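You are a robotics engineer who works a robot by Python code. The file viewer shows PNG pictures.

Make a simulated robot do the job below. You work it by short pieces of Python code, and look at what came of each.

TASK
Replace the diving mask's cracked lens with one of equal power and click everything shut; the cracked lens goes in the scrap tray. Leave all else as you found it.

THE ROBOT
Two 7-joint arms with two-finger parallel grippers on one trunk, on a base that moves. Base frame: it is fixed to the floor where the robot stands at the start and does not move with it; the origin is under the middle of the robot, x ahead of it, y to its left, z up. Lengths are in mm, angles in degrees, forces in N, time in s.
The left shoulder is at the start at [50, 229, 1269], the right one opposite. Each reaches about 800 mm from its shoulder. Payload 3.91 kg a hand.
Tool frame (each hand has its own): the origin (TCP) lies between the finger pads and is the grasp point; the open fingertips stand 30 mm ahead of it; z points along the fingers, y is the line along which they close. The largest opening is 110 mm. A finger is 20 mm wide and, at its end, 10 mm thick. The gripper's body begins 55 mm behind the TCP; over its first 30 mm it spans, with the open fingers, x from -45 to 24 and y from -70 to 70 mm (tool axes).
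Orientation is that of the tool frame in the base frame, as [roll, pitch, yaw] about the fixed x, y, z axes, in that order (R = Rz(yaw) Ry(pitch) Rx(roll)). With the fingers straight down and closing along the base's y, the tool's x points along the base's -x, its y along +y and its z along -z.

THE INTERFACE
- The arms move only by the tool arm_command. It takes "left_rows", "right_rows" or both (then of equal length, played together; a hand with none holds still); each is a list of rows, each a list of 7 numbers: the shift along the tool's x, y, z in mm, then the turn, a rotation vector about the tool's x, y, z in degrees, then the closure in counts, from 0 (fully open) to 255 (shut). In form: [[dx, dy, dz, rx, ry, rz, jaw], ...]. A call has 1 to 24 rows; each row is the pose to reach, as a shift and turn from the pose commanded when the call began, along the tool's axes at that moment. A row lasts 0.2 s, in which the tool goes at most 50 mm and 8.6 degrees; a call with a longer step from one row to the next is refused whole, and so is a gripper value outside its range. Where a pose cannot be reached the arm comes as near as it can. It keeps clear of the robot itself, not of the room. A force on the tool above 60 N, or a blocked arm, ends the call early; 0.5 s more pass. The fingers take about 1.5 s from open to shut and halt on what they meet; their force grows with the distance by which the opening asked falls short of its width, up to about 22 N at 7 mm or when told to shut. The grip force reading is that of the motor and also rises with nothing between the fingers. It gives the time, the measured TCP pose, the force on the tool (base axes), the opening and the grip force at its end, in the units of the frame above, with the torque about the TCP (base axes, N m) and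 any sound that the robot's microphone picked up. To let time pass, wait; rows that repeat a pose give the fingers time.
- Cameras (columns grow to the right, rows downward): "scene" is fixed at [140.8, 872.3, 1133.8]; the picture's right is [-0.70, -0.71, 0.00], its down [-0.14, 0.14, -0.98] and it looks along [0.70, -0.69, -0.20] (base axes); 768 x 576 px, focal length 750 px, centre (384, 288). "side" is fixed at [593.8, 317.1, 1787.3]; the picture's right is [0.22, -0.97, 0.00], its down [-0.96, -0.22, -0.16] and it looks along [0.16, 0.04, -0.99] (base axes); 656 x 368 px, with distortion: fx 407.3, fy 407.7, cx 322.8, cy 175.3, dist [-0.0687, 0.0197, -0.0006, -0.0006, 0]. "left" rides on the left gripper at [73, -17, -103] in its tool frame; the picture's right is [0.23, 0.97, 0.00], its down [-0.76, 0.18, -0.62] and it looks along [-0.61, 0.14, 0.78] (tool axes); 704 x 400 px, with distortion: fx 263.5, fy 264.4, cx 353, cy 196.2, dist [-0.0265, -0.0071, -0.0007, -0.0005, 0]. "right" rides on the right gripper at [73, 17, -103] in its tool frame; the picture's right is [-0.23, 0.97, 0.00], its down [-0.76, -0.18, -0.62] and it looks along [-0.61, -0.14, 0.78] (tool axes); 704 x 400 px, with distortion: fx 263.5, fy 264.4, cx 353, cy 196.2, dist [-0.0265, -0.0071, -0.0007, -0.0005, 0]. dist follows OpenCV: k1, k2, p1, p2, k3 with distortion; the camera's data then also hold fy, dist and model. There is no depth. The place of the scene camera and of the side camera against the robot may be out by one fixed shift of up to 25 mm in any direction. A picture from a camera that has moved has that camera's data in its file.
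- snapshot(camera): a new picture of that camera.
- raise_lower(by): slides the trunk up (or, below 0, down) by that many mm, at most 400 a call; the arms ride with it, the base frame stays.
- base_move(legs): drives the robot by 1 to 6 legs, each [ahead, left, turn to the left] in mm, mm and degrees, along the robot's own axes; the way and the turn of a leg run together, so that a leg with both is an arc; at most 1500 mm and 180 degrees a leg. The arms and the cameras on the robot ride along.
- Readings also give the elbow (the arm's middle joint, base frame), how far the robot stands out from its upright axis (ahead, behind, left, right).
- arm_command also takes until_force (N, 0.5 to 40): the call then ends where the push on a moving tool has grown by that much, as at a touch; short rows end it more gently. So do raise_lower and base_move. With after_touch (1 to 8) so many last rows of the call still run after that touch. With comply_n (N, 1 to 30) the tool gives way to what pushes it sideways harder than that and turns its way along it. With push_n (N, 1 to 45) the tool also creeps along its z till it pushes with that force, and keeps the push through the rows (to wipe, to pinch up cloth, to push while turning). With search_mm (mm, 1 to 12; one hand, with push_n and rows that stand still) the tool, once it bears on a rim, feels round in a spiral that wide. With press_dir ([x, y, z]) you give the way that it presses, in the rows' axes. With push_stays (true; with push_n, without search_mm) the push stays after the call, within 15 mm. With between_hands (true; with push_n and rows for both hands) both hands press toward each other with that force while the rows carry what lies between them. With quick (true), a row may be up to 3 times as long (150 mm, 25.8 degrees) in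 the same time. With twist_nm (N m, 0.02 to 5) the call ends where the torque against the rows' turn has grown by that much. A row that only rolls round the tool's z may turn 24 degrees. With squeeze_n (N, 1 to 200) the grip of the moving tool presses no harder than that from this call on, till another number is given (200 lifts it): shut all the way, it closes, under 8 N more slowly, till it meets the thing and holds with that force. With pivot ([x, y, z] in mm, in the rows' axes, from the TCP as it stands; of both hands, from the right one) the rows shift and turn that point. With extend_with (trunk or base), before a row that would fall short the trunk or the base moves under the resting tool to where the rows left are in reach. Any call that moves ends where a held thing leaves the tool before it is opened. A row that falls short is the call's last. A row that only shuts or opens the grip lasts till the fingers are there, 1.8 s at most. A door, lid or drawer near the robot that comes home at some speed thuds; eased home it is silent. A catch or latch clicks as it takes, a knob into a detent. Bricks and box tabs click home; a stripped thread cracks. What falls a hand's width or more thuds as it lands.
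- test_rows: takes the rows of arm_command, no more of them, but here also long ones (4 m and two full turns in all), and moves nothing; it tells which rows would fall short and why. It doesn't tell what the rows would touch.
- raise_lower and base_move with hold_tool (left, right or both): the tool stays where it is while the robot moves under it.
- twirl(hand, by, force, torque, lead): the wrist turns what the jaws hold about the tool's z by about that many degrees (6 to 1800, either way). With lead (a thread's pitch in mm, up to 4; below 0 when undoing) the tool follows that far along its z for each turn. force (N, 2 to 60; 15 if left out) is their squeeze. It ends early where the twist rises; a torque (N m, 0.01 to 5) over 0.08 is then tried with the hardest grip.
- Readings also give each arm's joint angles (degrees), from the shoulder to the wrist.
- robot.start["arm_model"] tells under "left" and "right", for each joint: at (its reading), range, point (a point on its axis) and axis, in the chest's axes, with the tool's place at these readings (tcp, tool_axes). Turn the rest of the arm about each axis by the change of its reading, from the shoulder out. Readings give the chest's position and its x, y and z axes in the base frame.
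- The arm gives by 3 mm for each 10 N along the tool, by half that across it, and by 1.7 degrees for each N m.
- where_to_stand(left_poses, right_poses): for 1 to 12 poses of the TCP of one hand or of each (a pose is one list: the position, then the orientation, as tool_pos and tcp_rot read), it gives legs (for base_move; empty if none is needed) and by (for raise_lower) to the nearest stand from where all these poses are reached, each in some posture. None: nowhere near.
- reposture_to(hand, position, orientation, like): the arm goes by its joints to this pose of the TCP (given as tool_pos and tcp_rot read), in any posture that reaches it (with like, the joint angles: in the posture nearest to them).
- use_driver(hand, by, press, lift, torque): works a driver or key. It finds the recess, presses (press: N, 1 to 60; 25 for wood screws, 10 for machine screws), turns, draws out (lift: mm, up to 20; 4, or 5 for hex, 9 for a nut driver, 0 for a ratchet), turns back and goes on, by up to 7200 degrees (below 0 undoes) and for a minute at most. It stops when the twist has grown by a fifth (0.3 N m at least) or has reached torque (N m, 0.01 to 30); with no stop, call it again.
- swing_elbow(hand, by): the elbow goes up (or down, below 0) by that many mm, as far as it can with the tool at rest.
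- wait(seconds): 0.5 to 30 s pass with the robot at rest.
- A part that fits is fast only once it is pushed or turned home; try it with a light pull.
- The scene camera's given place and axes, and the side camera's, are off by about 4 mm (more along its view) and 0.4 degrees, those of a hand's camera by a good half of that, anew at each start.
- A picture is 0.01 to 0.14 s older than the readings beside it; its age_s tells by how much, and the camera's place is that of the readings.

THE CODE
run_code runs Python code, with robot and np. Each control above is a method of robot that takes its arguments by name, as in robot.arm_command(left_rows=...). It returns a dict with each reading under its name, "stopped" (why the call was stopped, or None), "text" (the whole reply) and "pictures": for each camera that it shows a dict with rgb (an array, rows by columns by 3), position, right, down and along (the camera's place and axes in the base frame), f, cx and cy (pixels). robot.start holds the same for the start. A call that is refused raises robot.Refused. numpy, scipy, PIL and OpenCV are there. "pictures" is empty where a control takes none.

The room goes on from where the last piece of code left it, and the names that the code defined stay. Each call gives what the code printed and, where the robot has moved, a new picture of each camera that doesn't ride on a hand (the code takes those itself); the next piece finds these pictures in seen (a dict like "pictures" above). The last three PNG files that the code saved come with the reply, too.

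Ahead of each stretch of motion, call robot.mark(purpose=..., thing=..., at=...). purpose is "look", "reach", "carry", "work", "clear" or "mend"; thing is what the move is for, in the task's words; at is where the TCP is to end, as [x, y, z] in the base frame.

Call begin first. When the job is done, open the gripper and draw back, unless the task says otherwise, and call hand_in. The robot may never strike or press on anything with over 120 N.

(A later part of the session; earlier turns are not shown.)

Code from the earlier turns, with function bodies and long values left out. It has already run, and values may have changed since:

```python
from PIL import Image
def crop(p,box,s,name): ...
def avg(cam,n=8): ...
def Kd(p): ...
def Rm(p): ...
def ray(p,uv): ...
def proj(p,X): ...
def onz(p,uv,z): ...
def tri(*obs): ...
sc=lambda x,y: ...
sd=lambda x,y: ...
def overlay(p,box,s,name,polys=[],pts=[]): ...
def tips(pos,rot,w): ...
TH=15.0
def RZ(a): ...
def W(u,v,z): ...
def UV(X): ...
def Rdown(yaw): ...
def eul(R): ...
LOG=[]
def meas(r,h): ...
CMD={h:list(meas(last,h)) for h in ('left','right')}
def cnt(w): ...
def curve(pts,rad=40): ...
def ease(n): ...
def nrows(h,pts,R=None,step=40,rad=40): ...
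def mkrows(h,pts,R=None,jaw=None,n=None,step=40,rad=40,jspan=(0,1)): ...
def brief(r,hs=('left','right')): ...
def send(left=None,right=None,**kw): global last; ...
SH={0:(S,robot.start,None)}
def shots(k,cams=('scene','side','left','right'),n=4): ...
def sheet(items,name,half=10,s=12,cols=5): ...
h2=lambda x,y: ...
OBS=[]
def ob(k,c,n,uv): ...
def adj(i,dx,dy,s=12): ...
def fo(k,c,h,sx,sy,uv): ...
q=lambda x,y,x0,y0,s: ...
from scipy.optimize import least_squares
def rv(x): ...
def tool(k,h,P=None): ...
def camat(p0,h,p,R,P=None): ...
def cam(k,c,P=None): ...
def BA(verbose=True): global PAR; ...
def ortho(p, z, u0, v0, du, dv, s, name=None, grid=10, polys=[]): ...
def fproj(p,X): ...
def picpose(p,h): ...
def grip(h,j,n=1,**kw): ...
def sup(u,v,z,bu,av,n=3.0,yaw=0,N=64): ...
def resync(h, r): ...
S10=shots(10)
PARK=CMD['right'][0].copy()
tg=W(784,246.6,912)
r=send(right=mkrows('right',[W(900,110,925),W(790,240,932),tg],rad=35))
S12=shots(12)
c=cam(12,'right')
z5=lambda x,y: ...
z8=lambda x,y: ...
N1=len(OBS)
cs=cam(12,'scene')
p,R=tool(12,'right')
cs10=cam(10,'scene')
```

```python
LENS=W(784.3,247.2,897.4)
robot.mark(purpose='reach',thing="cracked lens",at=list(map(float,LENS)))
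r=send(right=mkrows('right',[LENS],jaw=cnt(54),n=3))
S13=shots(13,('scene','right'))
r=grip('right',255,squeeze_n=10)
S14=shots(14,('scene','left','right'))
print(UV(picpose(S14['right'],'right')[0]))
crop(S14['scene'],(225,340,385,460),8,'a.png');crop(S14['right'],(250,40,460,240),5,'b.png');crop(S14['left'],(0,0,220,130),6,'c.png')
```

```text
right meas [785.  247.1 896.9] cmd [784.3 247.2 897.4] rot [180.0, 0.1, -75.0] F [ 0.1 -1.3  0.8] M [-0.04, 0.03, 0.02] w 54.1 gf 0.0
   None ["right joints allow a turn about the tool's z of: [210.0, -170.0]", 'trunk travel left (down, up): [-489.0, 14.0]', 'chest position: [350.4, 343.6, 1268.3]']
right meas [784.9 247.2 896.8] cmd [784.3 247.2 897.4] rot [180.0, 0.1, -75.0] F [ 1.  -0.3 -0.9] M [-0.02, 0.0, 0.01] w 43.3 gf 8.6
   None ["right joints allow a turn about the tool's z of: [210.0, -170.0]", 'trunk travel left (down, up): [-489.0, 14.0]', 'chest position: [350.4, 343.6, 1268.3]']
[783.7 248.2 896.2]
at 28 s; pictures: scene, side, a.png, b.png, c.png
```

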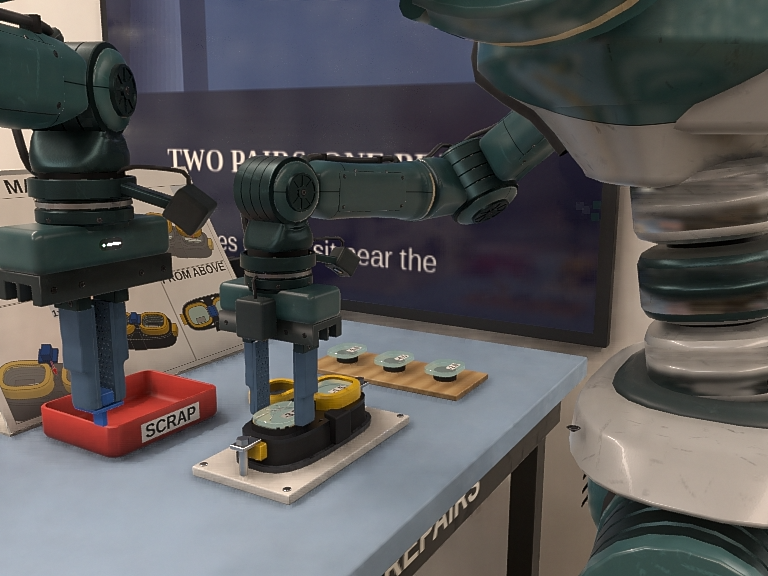

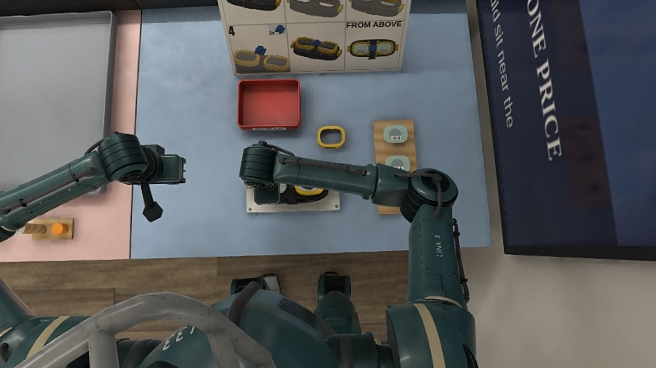

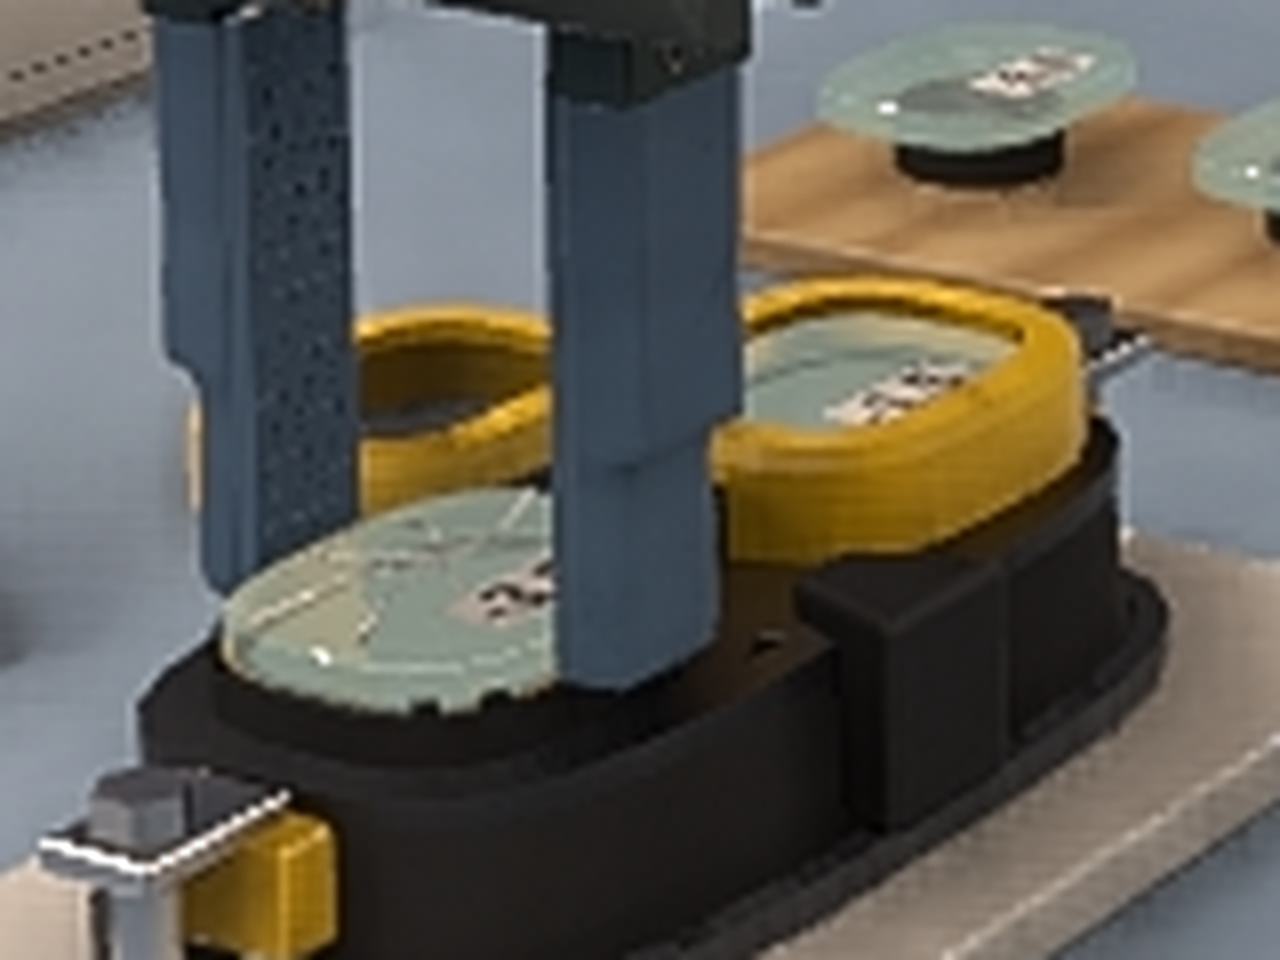

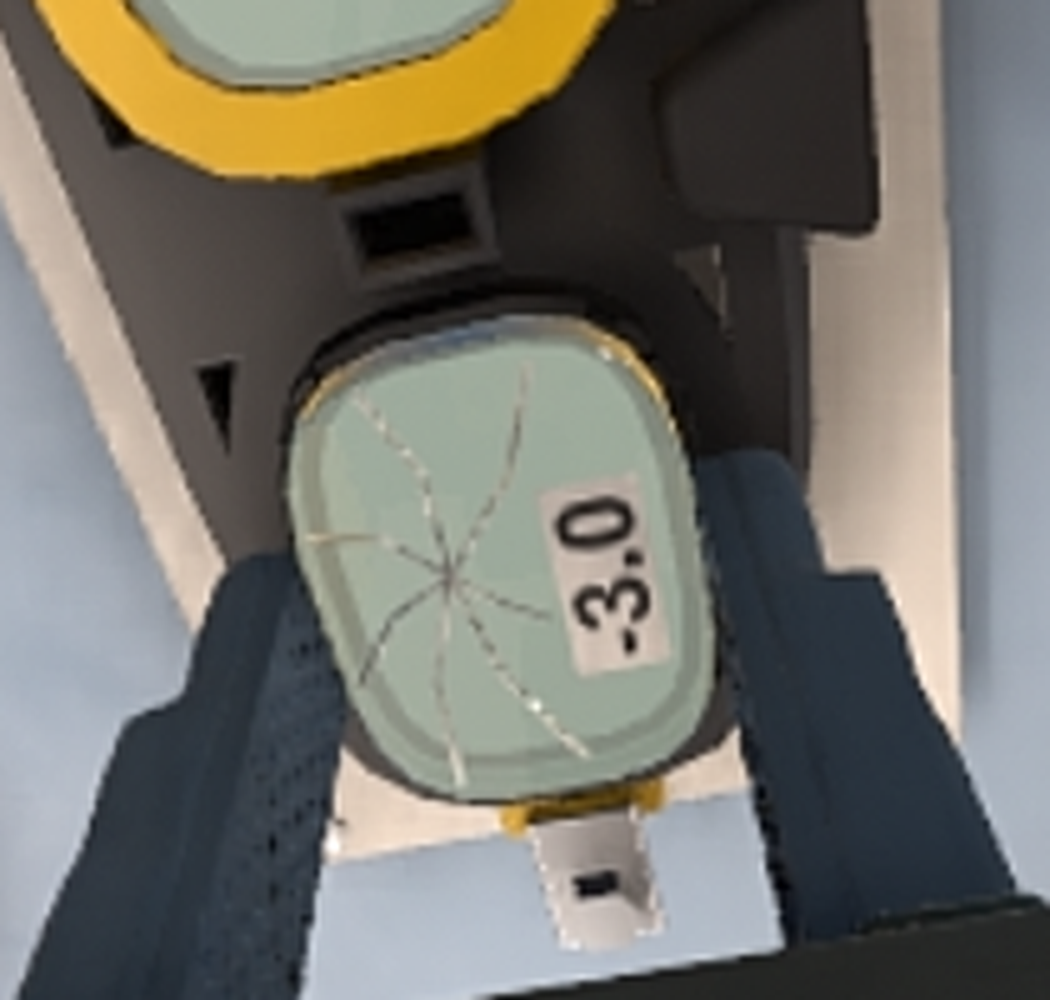

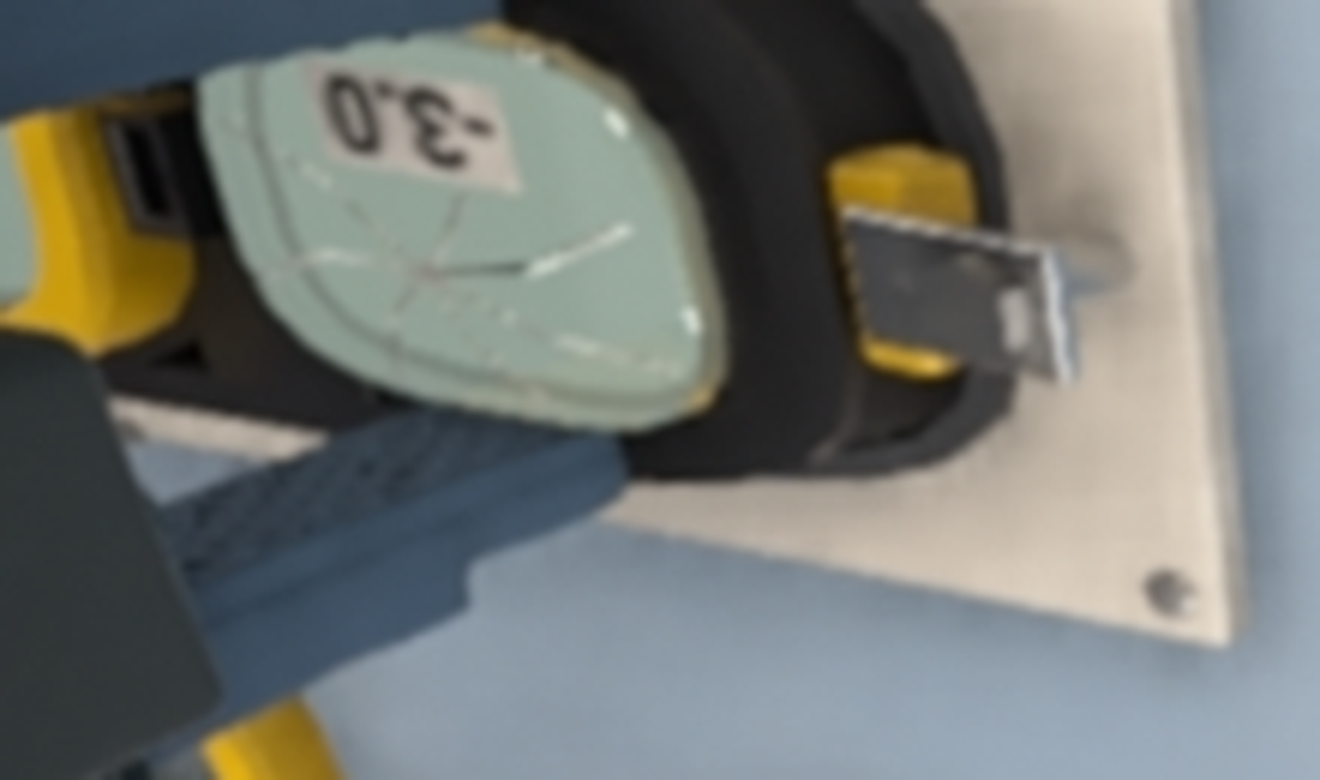

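```python
TRAY=W(980,232,857)
rr=mkrows('right',[W(784.3,247.2,932),W(980,232,925),TRAY],rad=35,step=32)
rr=[[0,0,-4,0,0,0,255]]+rr
t=robot.test_rows(right_rows=rr+[rr[-1][:2]+[rr[-1][2]+8]+rr[-1][3:]])['text'];print(t)
if 'every row' in t:
    robot.mark(purpose='carry',thing="cracked lens to the scrap tray",at=list(map(float,TRAY-[0,0,4])))
    r=send(right=rr)
    if r['stopped'] is None and abs(r['right_wrist_force'][2])<2:
        r=send(right=[[0,0,z,0,0,0,255] for z in (1.2,2.2,3,3.7,4.4,5.1,5.8,6.5,7.2,8)],until_force=2)
        print(r['text'])
    S15=shots(15)
    print(UV(picpose(S15['right'],'right')[0]))
    g=lambda p:(255*(p['rgb']/255.)**.55).astype(np.uint8)
    crop(g(S15['scene']),(225,340,385,460),8,'a.png');crop(S15['right'],(0,0,704,400),2,'b.png');crop(g(S15['left']),(0,0,220,130),6,'c.png')
```

```text
every row is in reach
right meas [981.7 233.4 856.2] cmd [980. 232. 857.] rot [180.0, 0.1, -75.0] F [-0.2  0.1 -0.4] M [0.0, 0.0, -0.02] w 43.3 gf 8.9
   None ["right joints allow a turn about the tool's z of: [230.0, -120.0]", 'trunk travel left (down, up): [-489.0, 14.0]', 'chest position: [350.5, 343.6, 1268.4]']
right meas [981.3 231.8 854.3] cmd [980. 232. 849.] rot [180.0, 0.1, -75.0] F [-0.4  0.2  0.5] M [-0.02, 0.0, 0.03] w 43.3 gf 8.2
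   stopped in row 4 (right hand): the force on the tool changed by as much as was asked; the commanded pose now lies on the row's line, as far along as the tool got ["right joints allow a turn about the tool's z of: [230.0, -120.0]", 'trunk travel left (down, up): [-489.0, 14.0]', 'chest position: [350.4, 343.6, 1268.4]', "stopped in row 4 (right hand): the force on the tool changed by as much as was asked; the commanded pose now lies on the row's line, as far along as the tool got"]
clock: 31.8
left_tool_pos: [647.7, 638.9, 974.2]
left_tcp_rot: [180.0, 0.1, -165.2]
left_wrist_force: [0.2, 0.3, 0.4]
left_moment: [-0.02, 0.01, -0.04]
left_grip_width: 10.9
left_gripper_force: 21.9
left_joint angles: [62.4, 55.8, -79.3, 122.3, 70.5, -87.6, 65.5]
left_elbow: [444.0, 861.1, 1182.3]
right_tool_pos: [887.9, 477.9, 854.3]
right_tcp_rot: [180.0, 0.1, -75.0]
right_wrist_force: [-0.4, 0.1, 0.5]
right_moment: [-0.02, 0.0, 0.03]
right_grip_width: 43.3
right_gripper_force: 8.2
right_joint angles: [61.3, -5.5, -74.9, 34.6, 59.3, -76.1, -50.2]
right_elbow: [708.2, 252.3, 1126.0]
right joints allow a turn about the tool's z of: [230.0, -120.0]
trunk travel left (down, up): [-489.0, 14.0]
robot x, y, heading: [352.3, 348.9, 14.7]
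stands out: [610.0, 295.0, 537.0, 295.0]
chest position: [350.4, 343.6, 1268.4]
chest axes: [[0.967, 0.2547, 0.0], [-0.2547, 0.967, 0.0], [0.0, 0.0, 1.0]]
stopped in row 4 (right hand): the force on the tool changed by as much as was asked; the commanded pose now lies on the row's line, as far along as the tool got
[980.4 233.3 854.6]
at 32 s; pictures: scene, side, a.png, b.png, c.png
```

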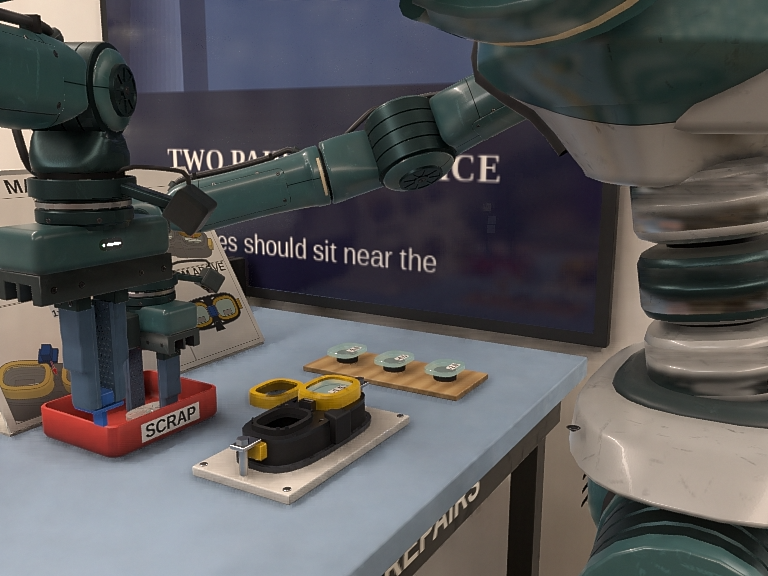

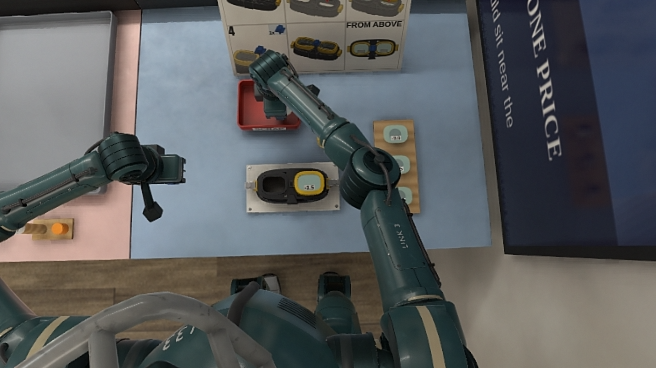

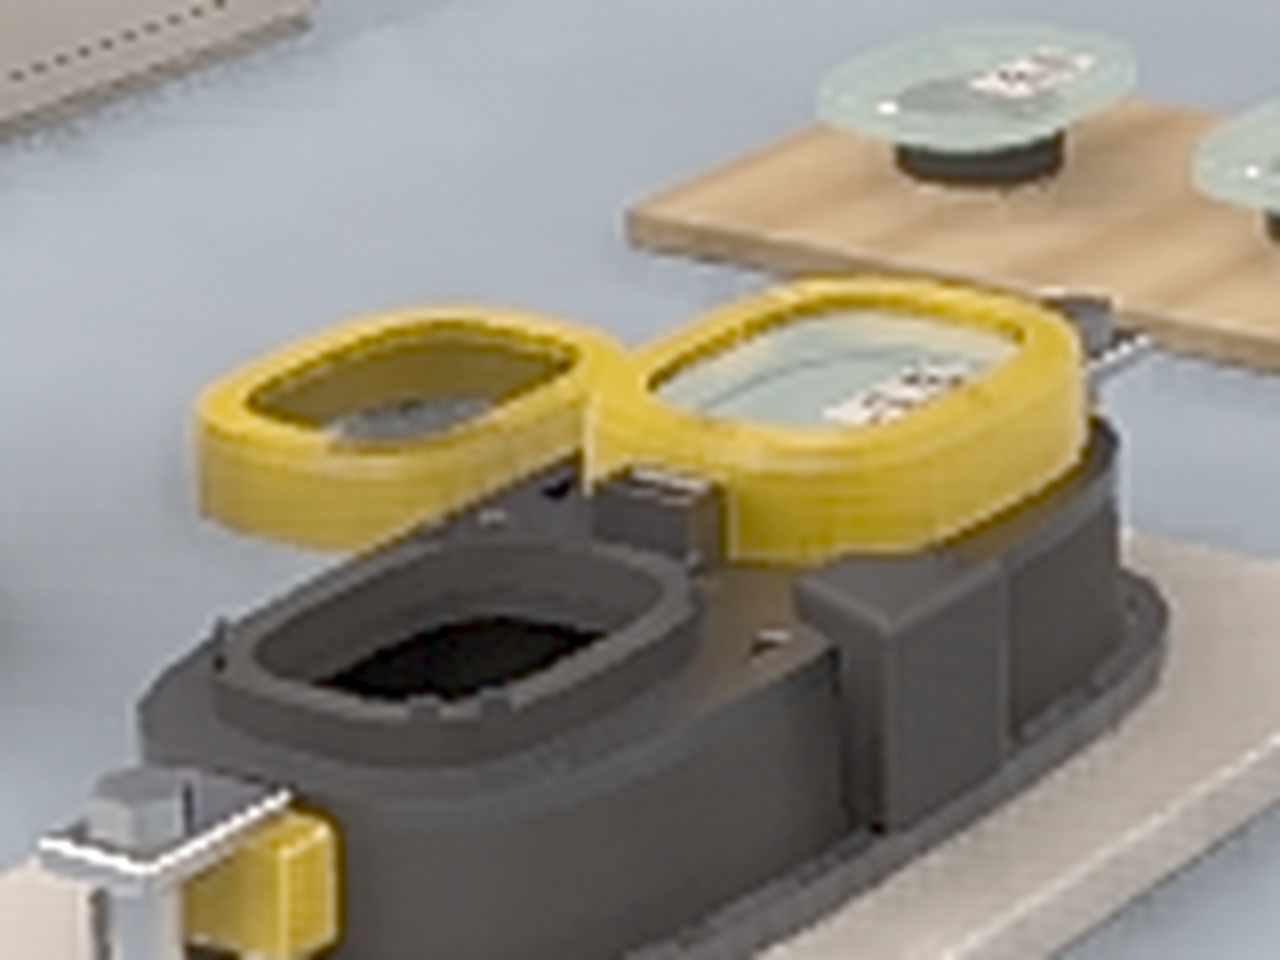

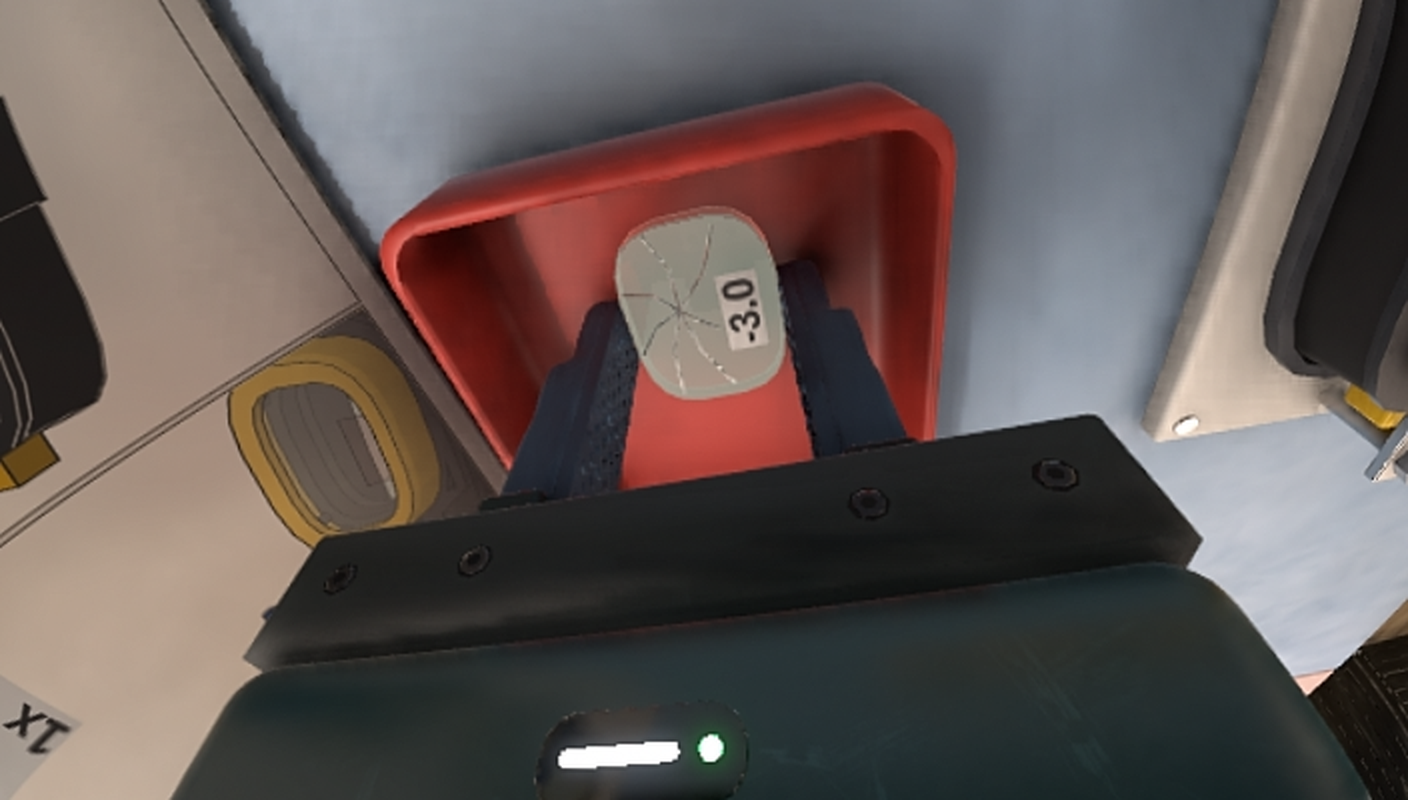

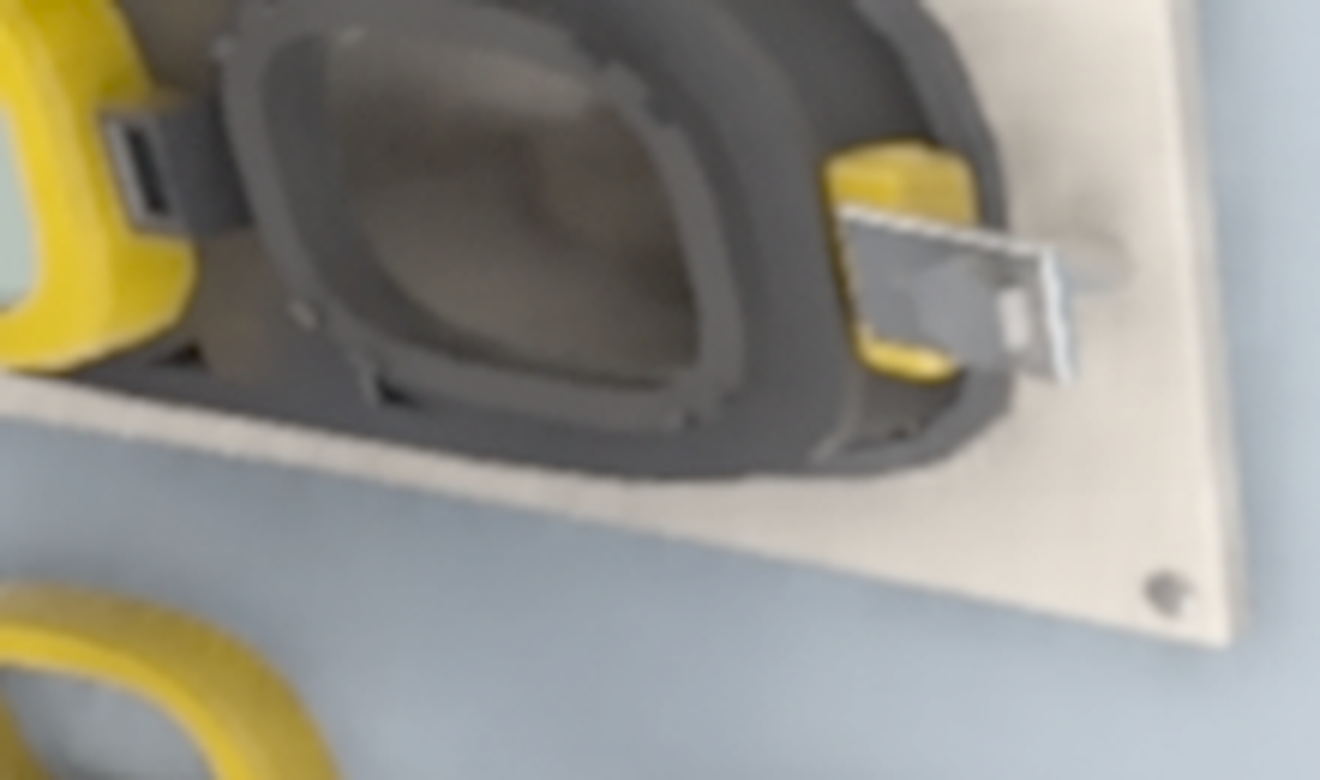

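```python
CMD['right'][0][2]=854.6
ims=[ortho(cam(k,c),844,898,-44,35,42,7) for k,c in [(2,'right'),(2,'left'),(1,'right'),(0,'scene'),(0,'side')]]
im=Image.new('RGB',(588*3,490*2))
for i,a in enumerate(ims): im.paste(a,((i%3)*588,(i//3)*490))
im.save('a.png')
cs=cam(0,'side');cc=cam(0,'scene')
print('tv corner',[UV(tri((cs,(504,255)),(cc,(609,347)))[0]),tri((cs,(504,255)),(cc,(609,347)))[1]])
print([ (UV(l[0]['right_tool_pos']),UV(l[0]['right_elbow'])) for l in LOG[::3]])
```

```text
tv corner [array([ 599.4, -286.1,  832. ]), [0.3, 0.3]]
[(array([881. ,  29.1, 998.6]), array([ 682.7, -199. , 1167.8])), (array([881. ,  28.8, 998.6]), array([ 679.4, -193.1, 1168. ])), (array([784.6, 246.5, 889.9]), array([ 719.3,  -45.2, 1083.4])), (array([900.2, 110.2, 850.8]), array([ 707.4, -111.5, 1105.4])), (array([785. , 247.1, 896.9]), array([ 717.8,  -45.8, 1083.5])), (array([981.3, 231.8, 854.3]), array([ 749.4,   60.4, 1126. ]))]
at 32 s; pictures: a.png
```

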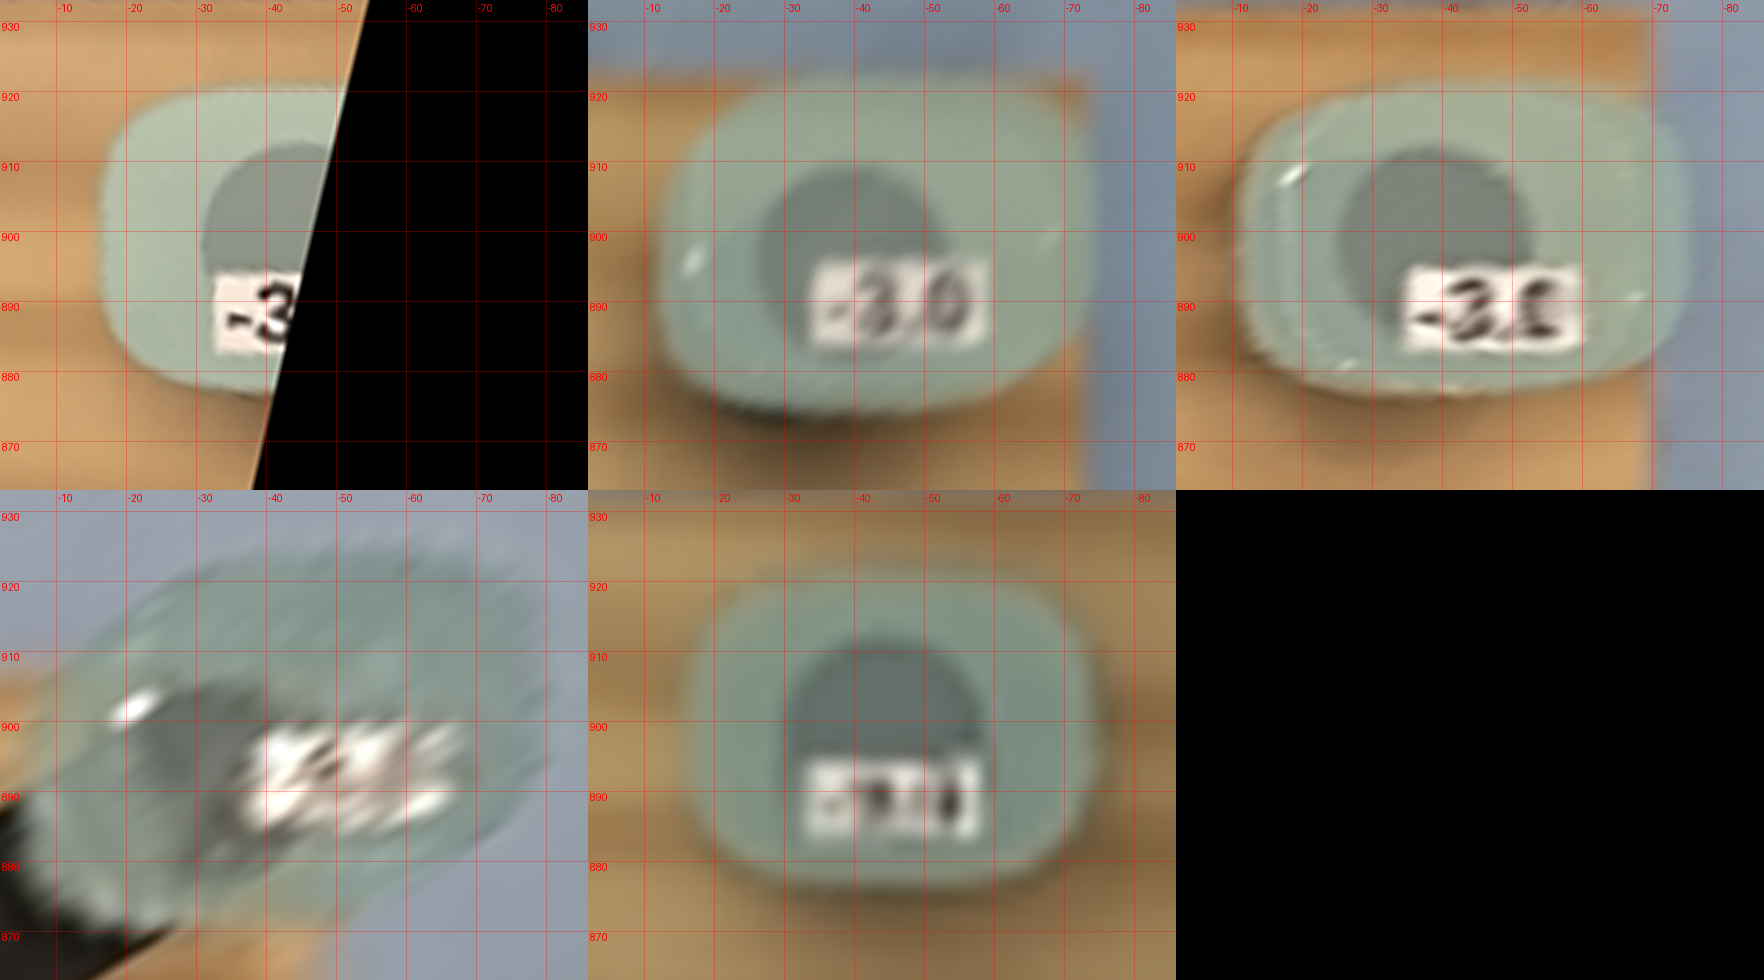

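```python
X,e=tri((cs,(547,159)),(cc,(499,183)));print('letter on screen',UV(X),e)
if UV(X)[1]<-282:
    robot.mark(purpose='clear',thing="cracked lens in the scrap tray",at=list(map(float,CMD['right'][0])))
    r=grip('right',cnt(54))
    tg=W(898.5,-44.6,886)
    robot.mark(purpose='reach',thing="spare -3.0 lens",at=list(map(float,tg)))
    r=send(right=mkrows('right',[W(980,232,918),W(902,-34,897),tg],rad=30))
    print(r['stands out'],UV(r['right_elbow']))
    S16=shots(16)
    print(UV(picpose(S16['right'],'right')[0]))
    crop(S16['scene'],(300,300,420,390),10,'a.png');crop(S16['right'],(250,40,460,240),5,'b.png')
    ortho(cam(16,'right'),845.7,898.5,-45,40,50,12,'c.png');
```

```text
letter on screen [ 780.5 -285.1 1063.5] [1.7, 1.7]
right meas [981.3 231.7 854.3] cmd [980.  232.  854.6] rot [180.0, 0.1, -75.0] F [ 0.1 -1.1 -0.1] M [-0.02, 0.01, 0.01] w 53.9 gf 0.0
   None ["right joints allow a turn about the tool's z of: [230.0, -120.0]", 'trunk travel left (down, up): [-489.0, 14.0]', 'chest position: [350.4, 343.6, 1268.4]']
right meas [900.3 -43.7 885.3] cmd [898.5 -44.6 886. ] rot [180.0, 0.1, -75.0] F [0.1 0.5 1.2] M [0.02, 0.03, -0.01] w 53.9 gf 0.1
   None ["right joints allow a turn about the tool's z of: [290.0, -120.0]", 'trunk travel left (down, up): [-489.0, 14.0]', 'chest position: [350.4, 343.7, 1268.4]']
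[530.0, 295.0, 537.0, 516.0] [ 651.2 -204.5 1132.5]
[900.1 -43.4 886.8]
at 35 s; pictures: scene, side, a.png, b.png, c.png
```

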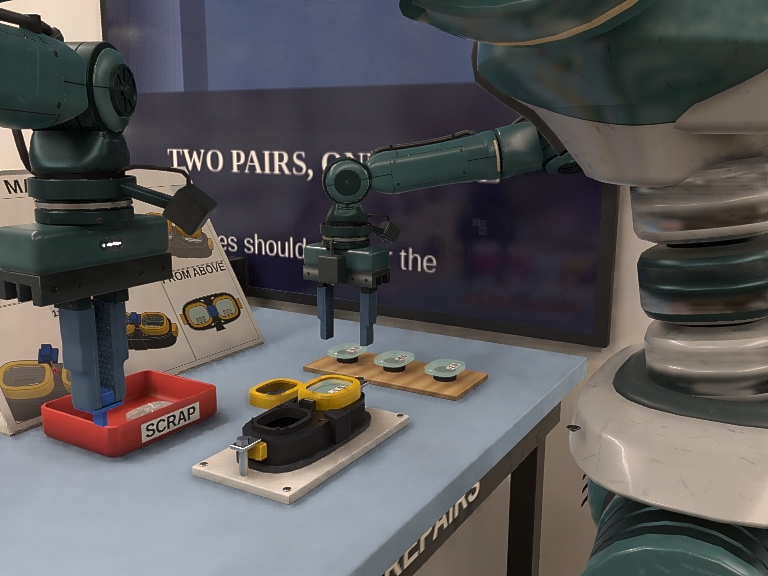

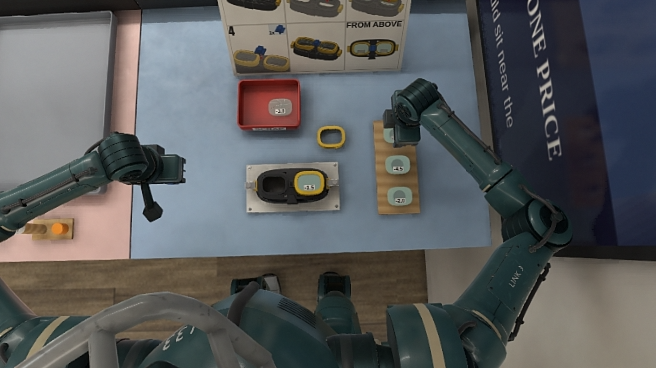

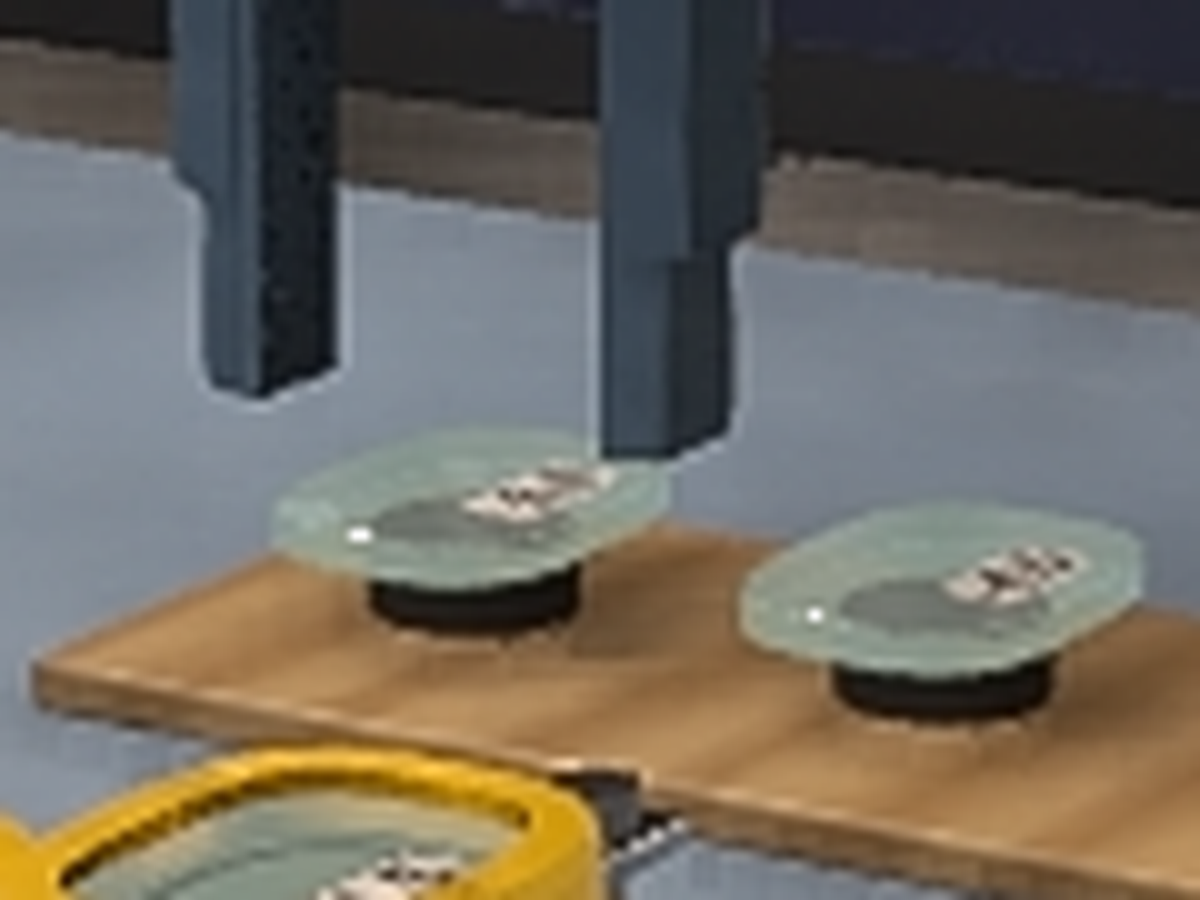

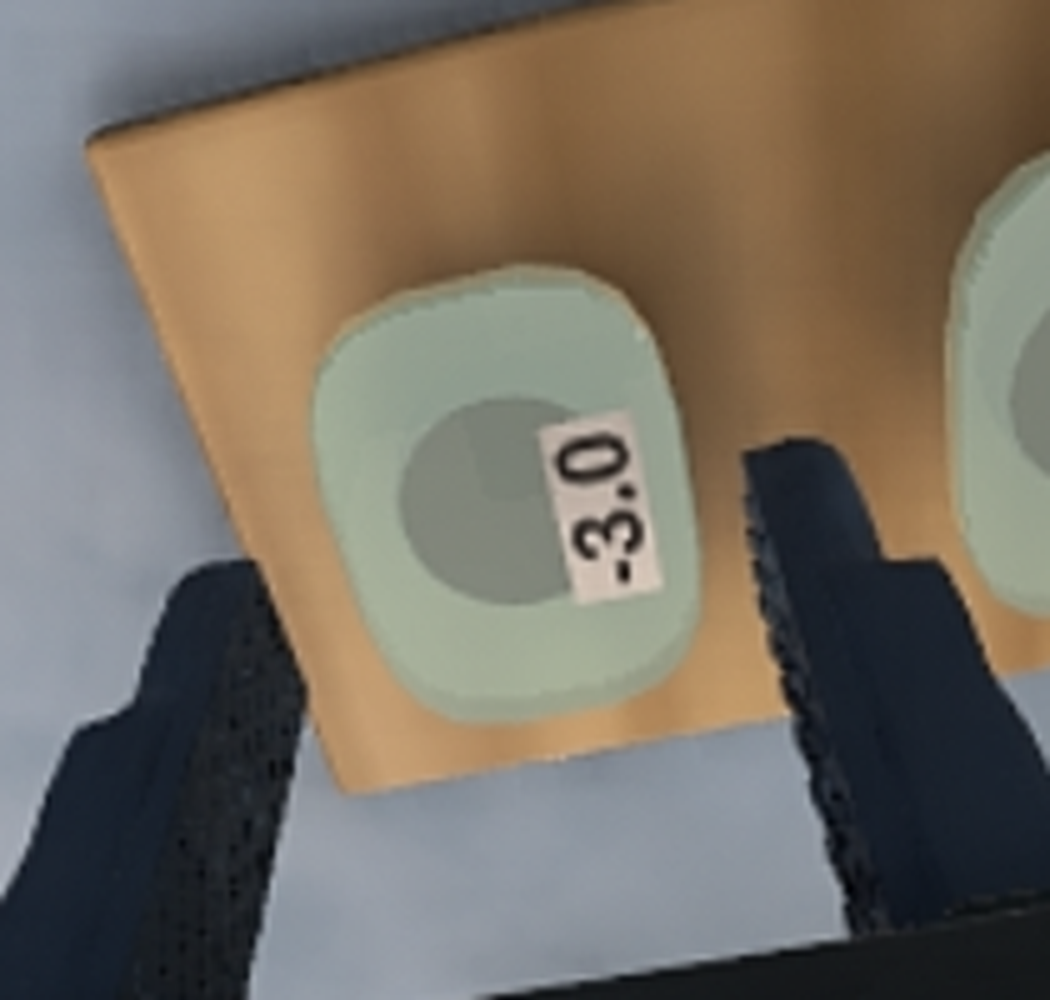

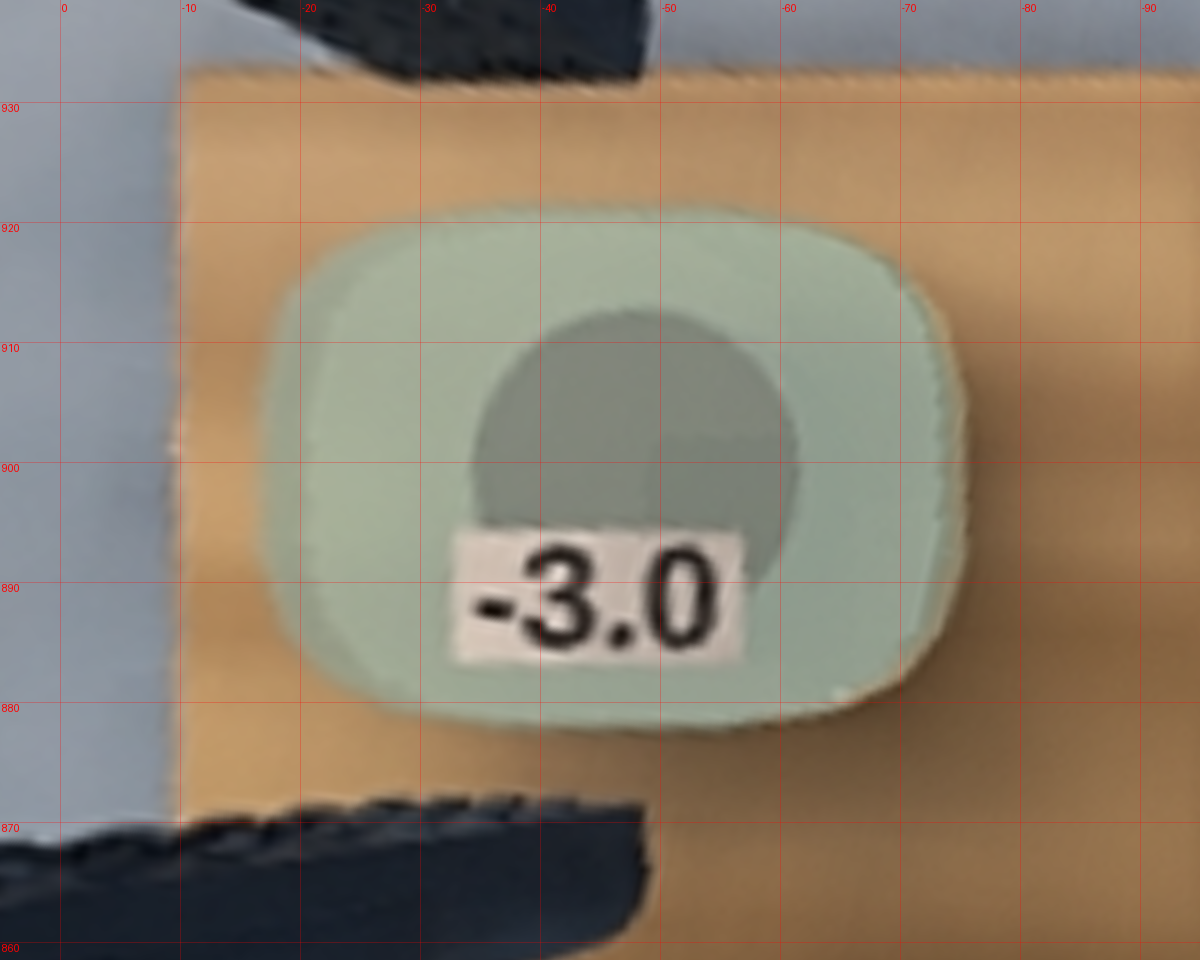

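```python
from scipy.ndimage import map_coordinates, gaussian_filter
def gray(p,s=.7): return gaussian_filter(p['rgb'].astype(float).mean(2),s)
def samp(g,p,X):
    m=fproj(p,X); return map_coordinates(g,[m[:,1],m[:,0]],order=1,mode='nearest')
def nz(a): a=a-a.mean(); return a/(a.std()+1e-9)
def patch(u0,u1,v0,v1,z,st=.3):
    U,V=np.meshgrid(np.arange(u0,u1,st),np.arange(v0,v1,st)); return np.stack([U.ravel(),V.ravel(),np.full(U.size,z)],1)
LAB=patch(768.8,778.8,235,257.8,871.8)
def align(pairs,Puv,x0,yaw=True):
    c=Puv.mean(0); T=[(nz(samp(gray(a),a,Puv@RZ(TH).T)),gray(b),b) for a,b in pairs]
    def res(x):
        X=((Puv-c)@RZ(x[3] if yaw else 0).T+c+x[:3]+x0)@RZ(TH).T
        return np.concatenate([nz(samp(g,b,X))-t for t,g,b in T])
    def jac(x): return np.stack([(res(x+.1*e)-res(x-.1*e))/.2 for e in np.eye(4)],1)
    s=least_squares(res,np.zeros(4),jac=jac); return s.x[:3]+x0,s.x[3],1-np.mean(s.fun**2)/2
np.set_printoptions(precision=2)
for k,x0 in [(12,[-1,0,0]),(13,[0,0,0]),(15,[196.4,-15.4,-42.5]),(16,[115,-291.5,-26])]:
    d,y,nc=align([(cam(14,'right'),cam(k,'right'))],LAB,np.array(x0,float))
    print(k,d,round(y,2),round(nc,3),'hand must move by',d-(UV(tool(k,'right')[0])-UV(tool(14,'right')[0])))
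```

```text
12 [-0.12 -0.02 -0.86] 0.21 0.986 hand must move by [  0.82   1.96 -15.59]
13 [-0.07  0.3  -0.4 ] -0.29 0.992 hand must move by [-0.16  0.32 -0.5 ]
15 [196.43 -15.24 -42.65] 0.04 0.997 hand must move by [ 0.01  0.12 -0.15]
16 [ 114.95 -290.91  -27.48] 0.03 0.989 hand must move by [ -0.4   -0.05 -15.98]
at 35 s; pictures: none, as the robot has not moved
```

```python
SP=W(898.0,-45.0,871.4)
robot.mark(purpose='reach',thing="spare -3.0 lens",at=list(map(float,SP)))
r=send(right=mkrows('right',[SP],n=3))
S17=shots(17,('scene','right'))
def inhand(k):
    x0=UV(tool(k,'right')[0])-UV(tool(14,'right')[0])
    d,y,nc=align([(cam(14,'right'),cam(k,'right'))],LAB,x0); print('lens in hand vs reference',d-x0,round(y,2),round(nc,3)); return d-x0
d=inhand(17)
if abs(d[2])<0.9 and np.abs(d[:2]).max()<1.5:
    r=grip('right',255,squeeze_n=10)
    S18=shots(18,('scene','right')); inhand(18)
    crop(S18['scene'],(300,300,420,390),10,'a.png');crop(S18['right'],(250,40,460,240),5,'b.png')
```

```text
right meas [899.11 -44.52 870.6 ] cmd [898.  -45.  871.4] rot [180.0, 0.1, -75.0] F [-0.23  0.68 -0.5 ] M [-0.01, 0.01, -0.01] w 53.9 gf 0.0
   None ["right joints allow a turn about the tool's z of: [290.0, -120.0]", 'trunk travel left (down, up): [-489.0, 14.0]', 'chest position: [350.4, 343.6, 1268.4]']
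lens in hand vs reference [-0.01  1.03 -1.15] -0.11 0.989
at 36 s; pictures: scene, side
```

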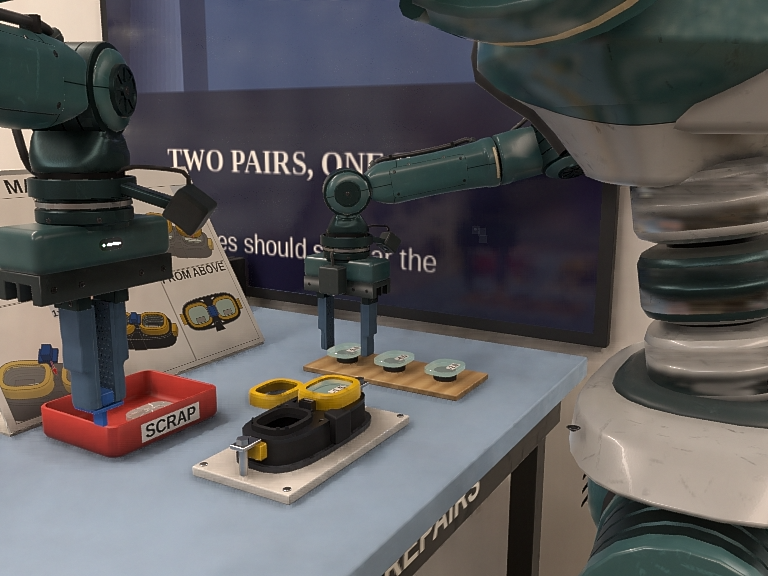

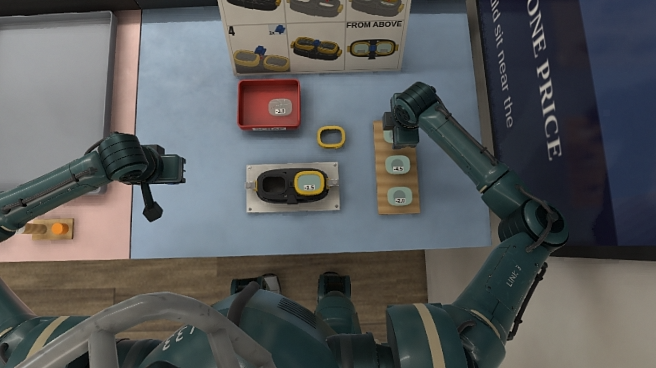

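```python
p,R=tool(17,'right')
overlay(cam(17,'scene'),(305,320,395,380),14,'a.png',[sup(899.2,-44.9,845.5,22,28.7,2.8),sup(899.2,-44.9,840,22,28.7,2.8)]+tips(p,eul(R),56))
overlay(cam(17,'right'),(280,80,420,220),8,'b.png',[sup(898.8,-44.6,845.3,22,28.7,2.8),sup(898.8,-44.6,839.8,22,28.7,2.8)])
overlay(cam(15,'right'),(280,80,420,220),8,'c.png',[sup(*(np.array([898.8,-44.6,z])-UV(p)+UV(tool(15,'right')[0])),22,28.7,2.8) for z in (845.3,839.8)])
```

```text
at 36 s; pictures: a.png, b.png, c.png
```

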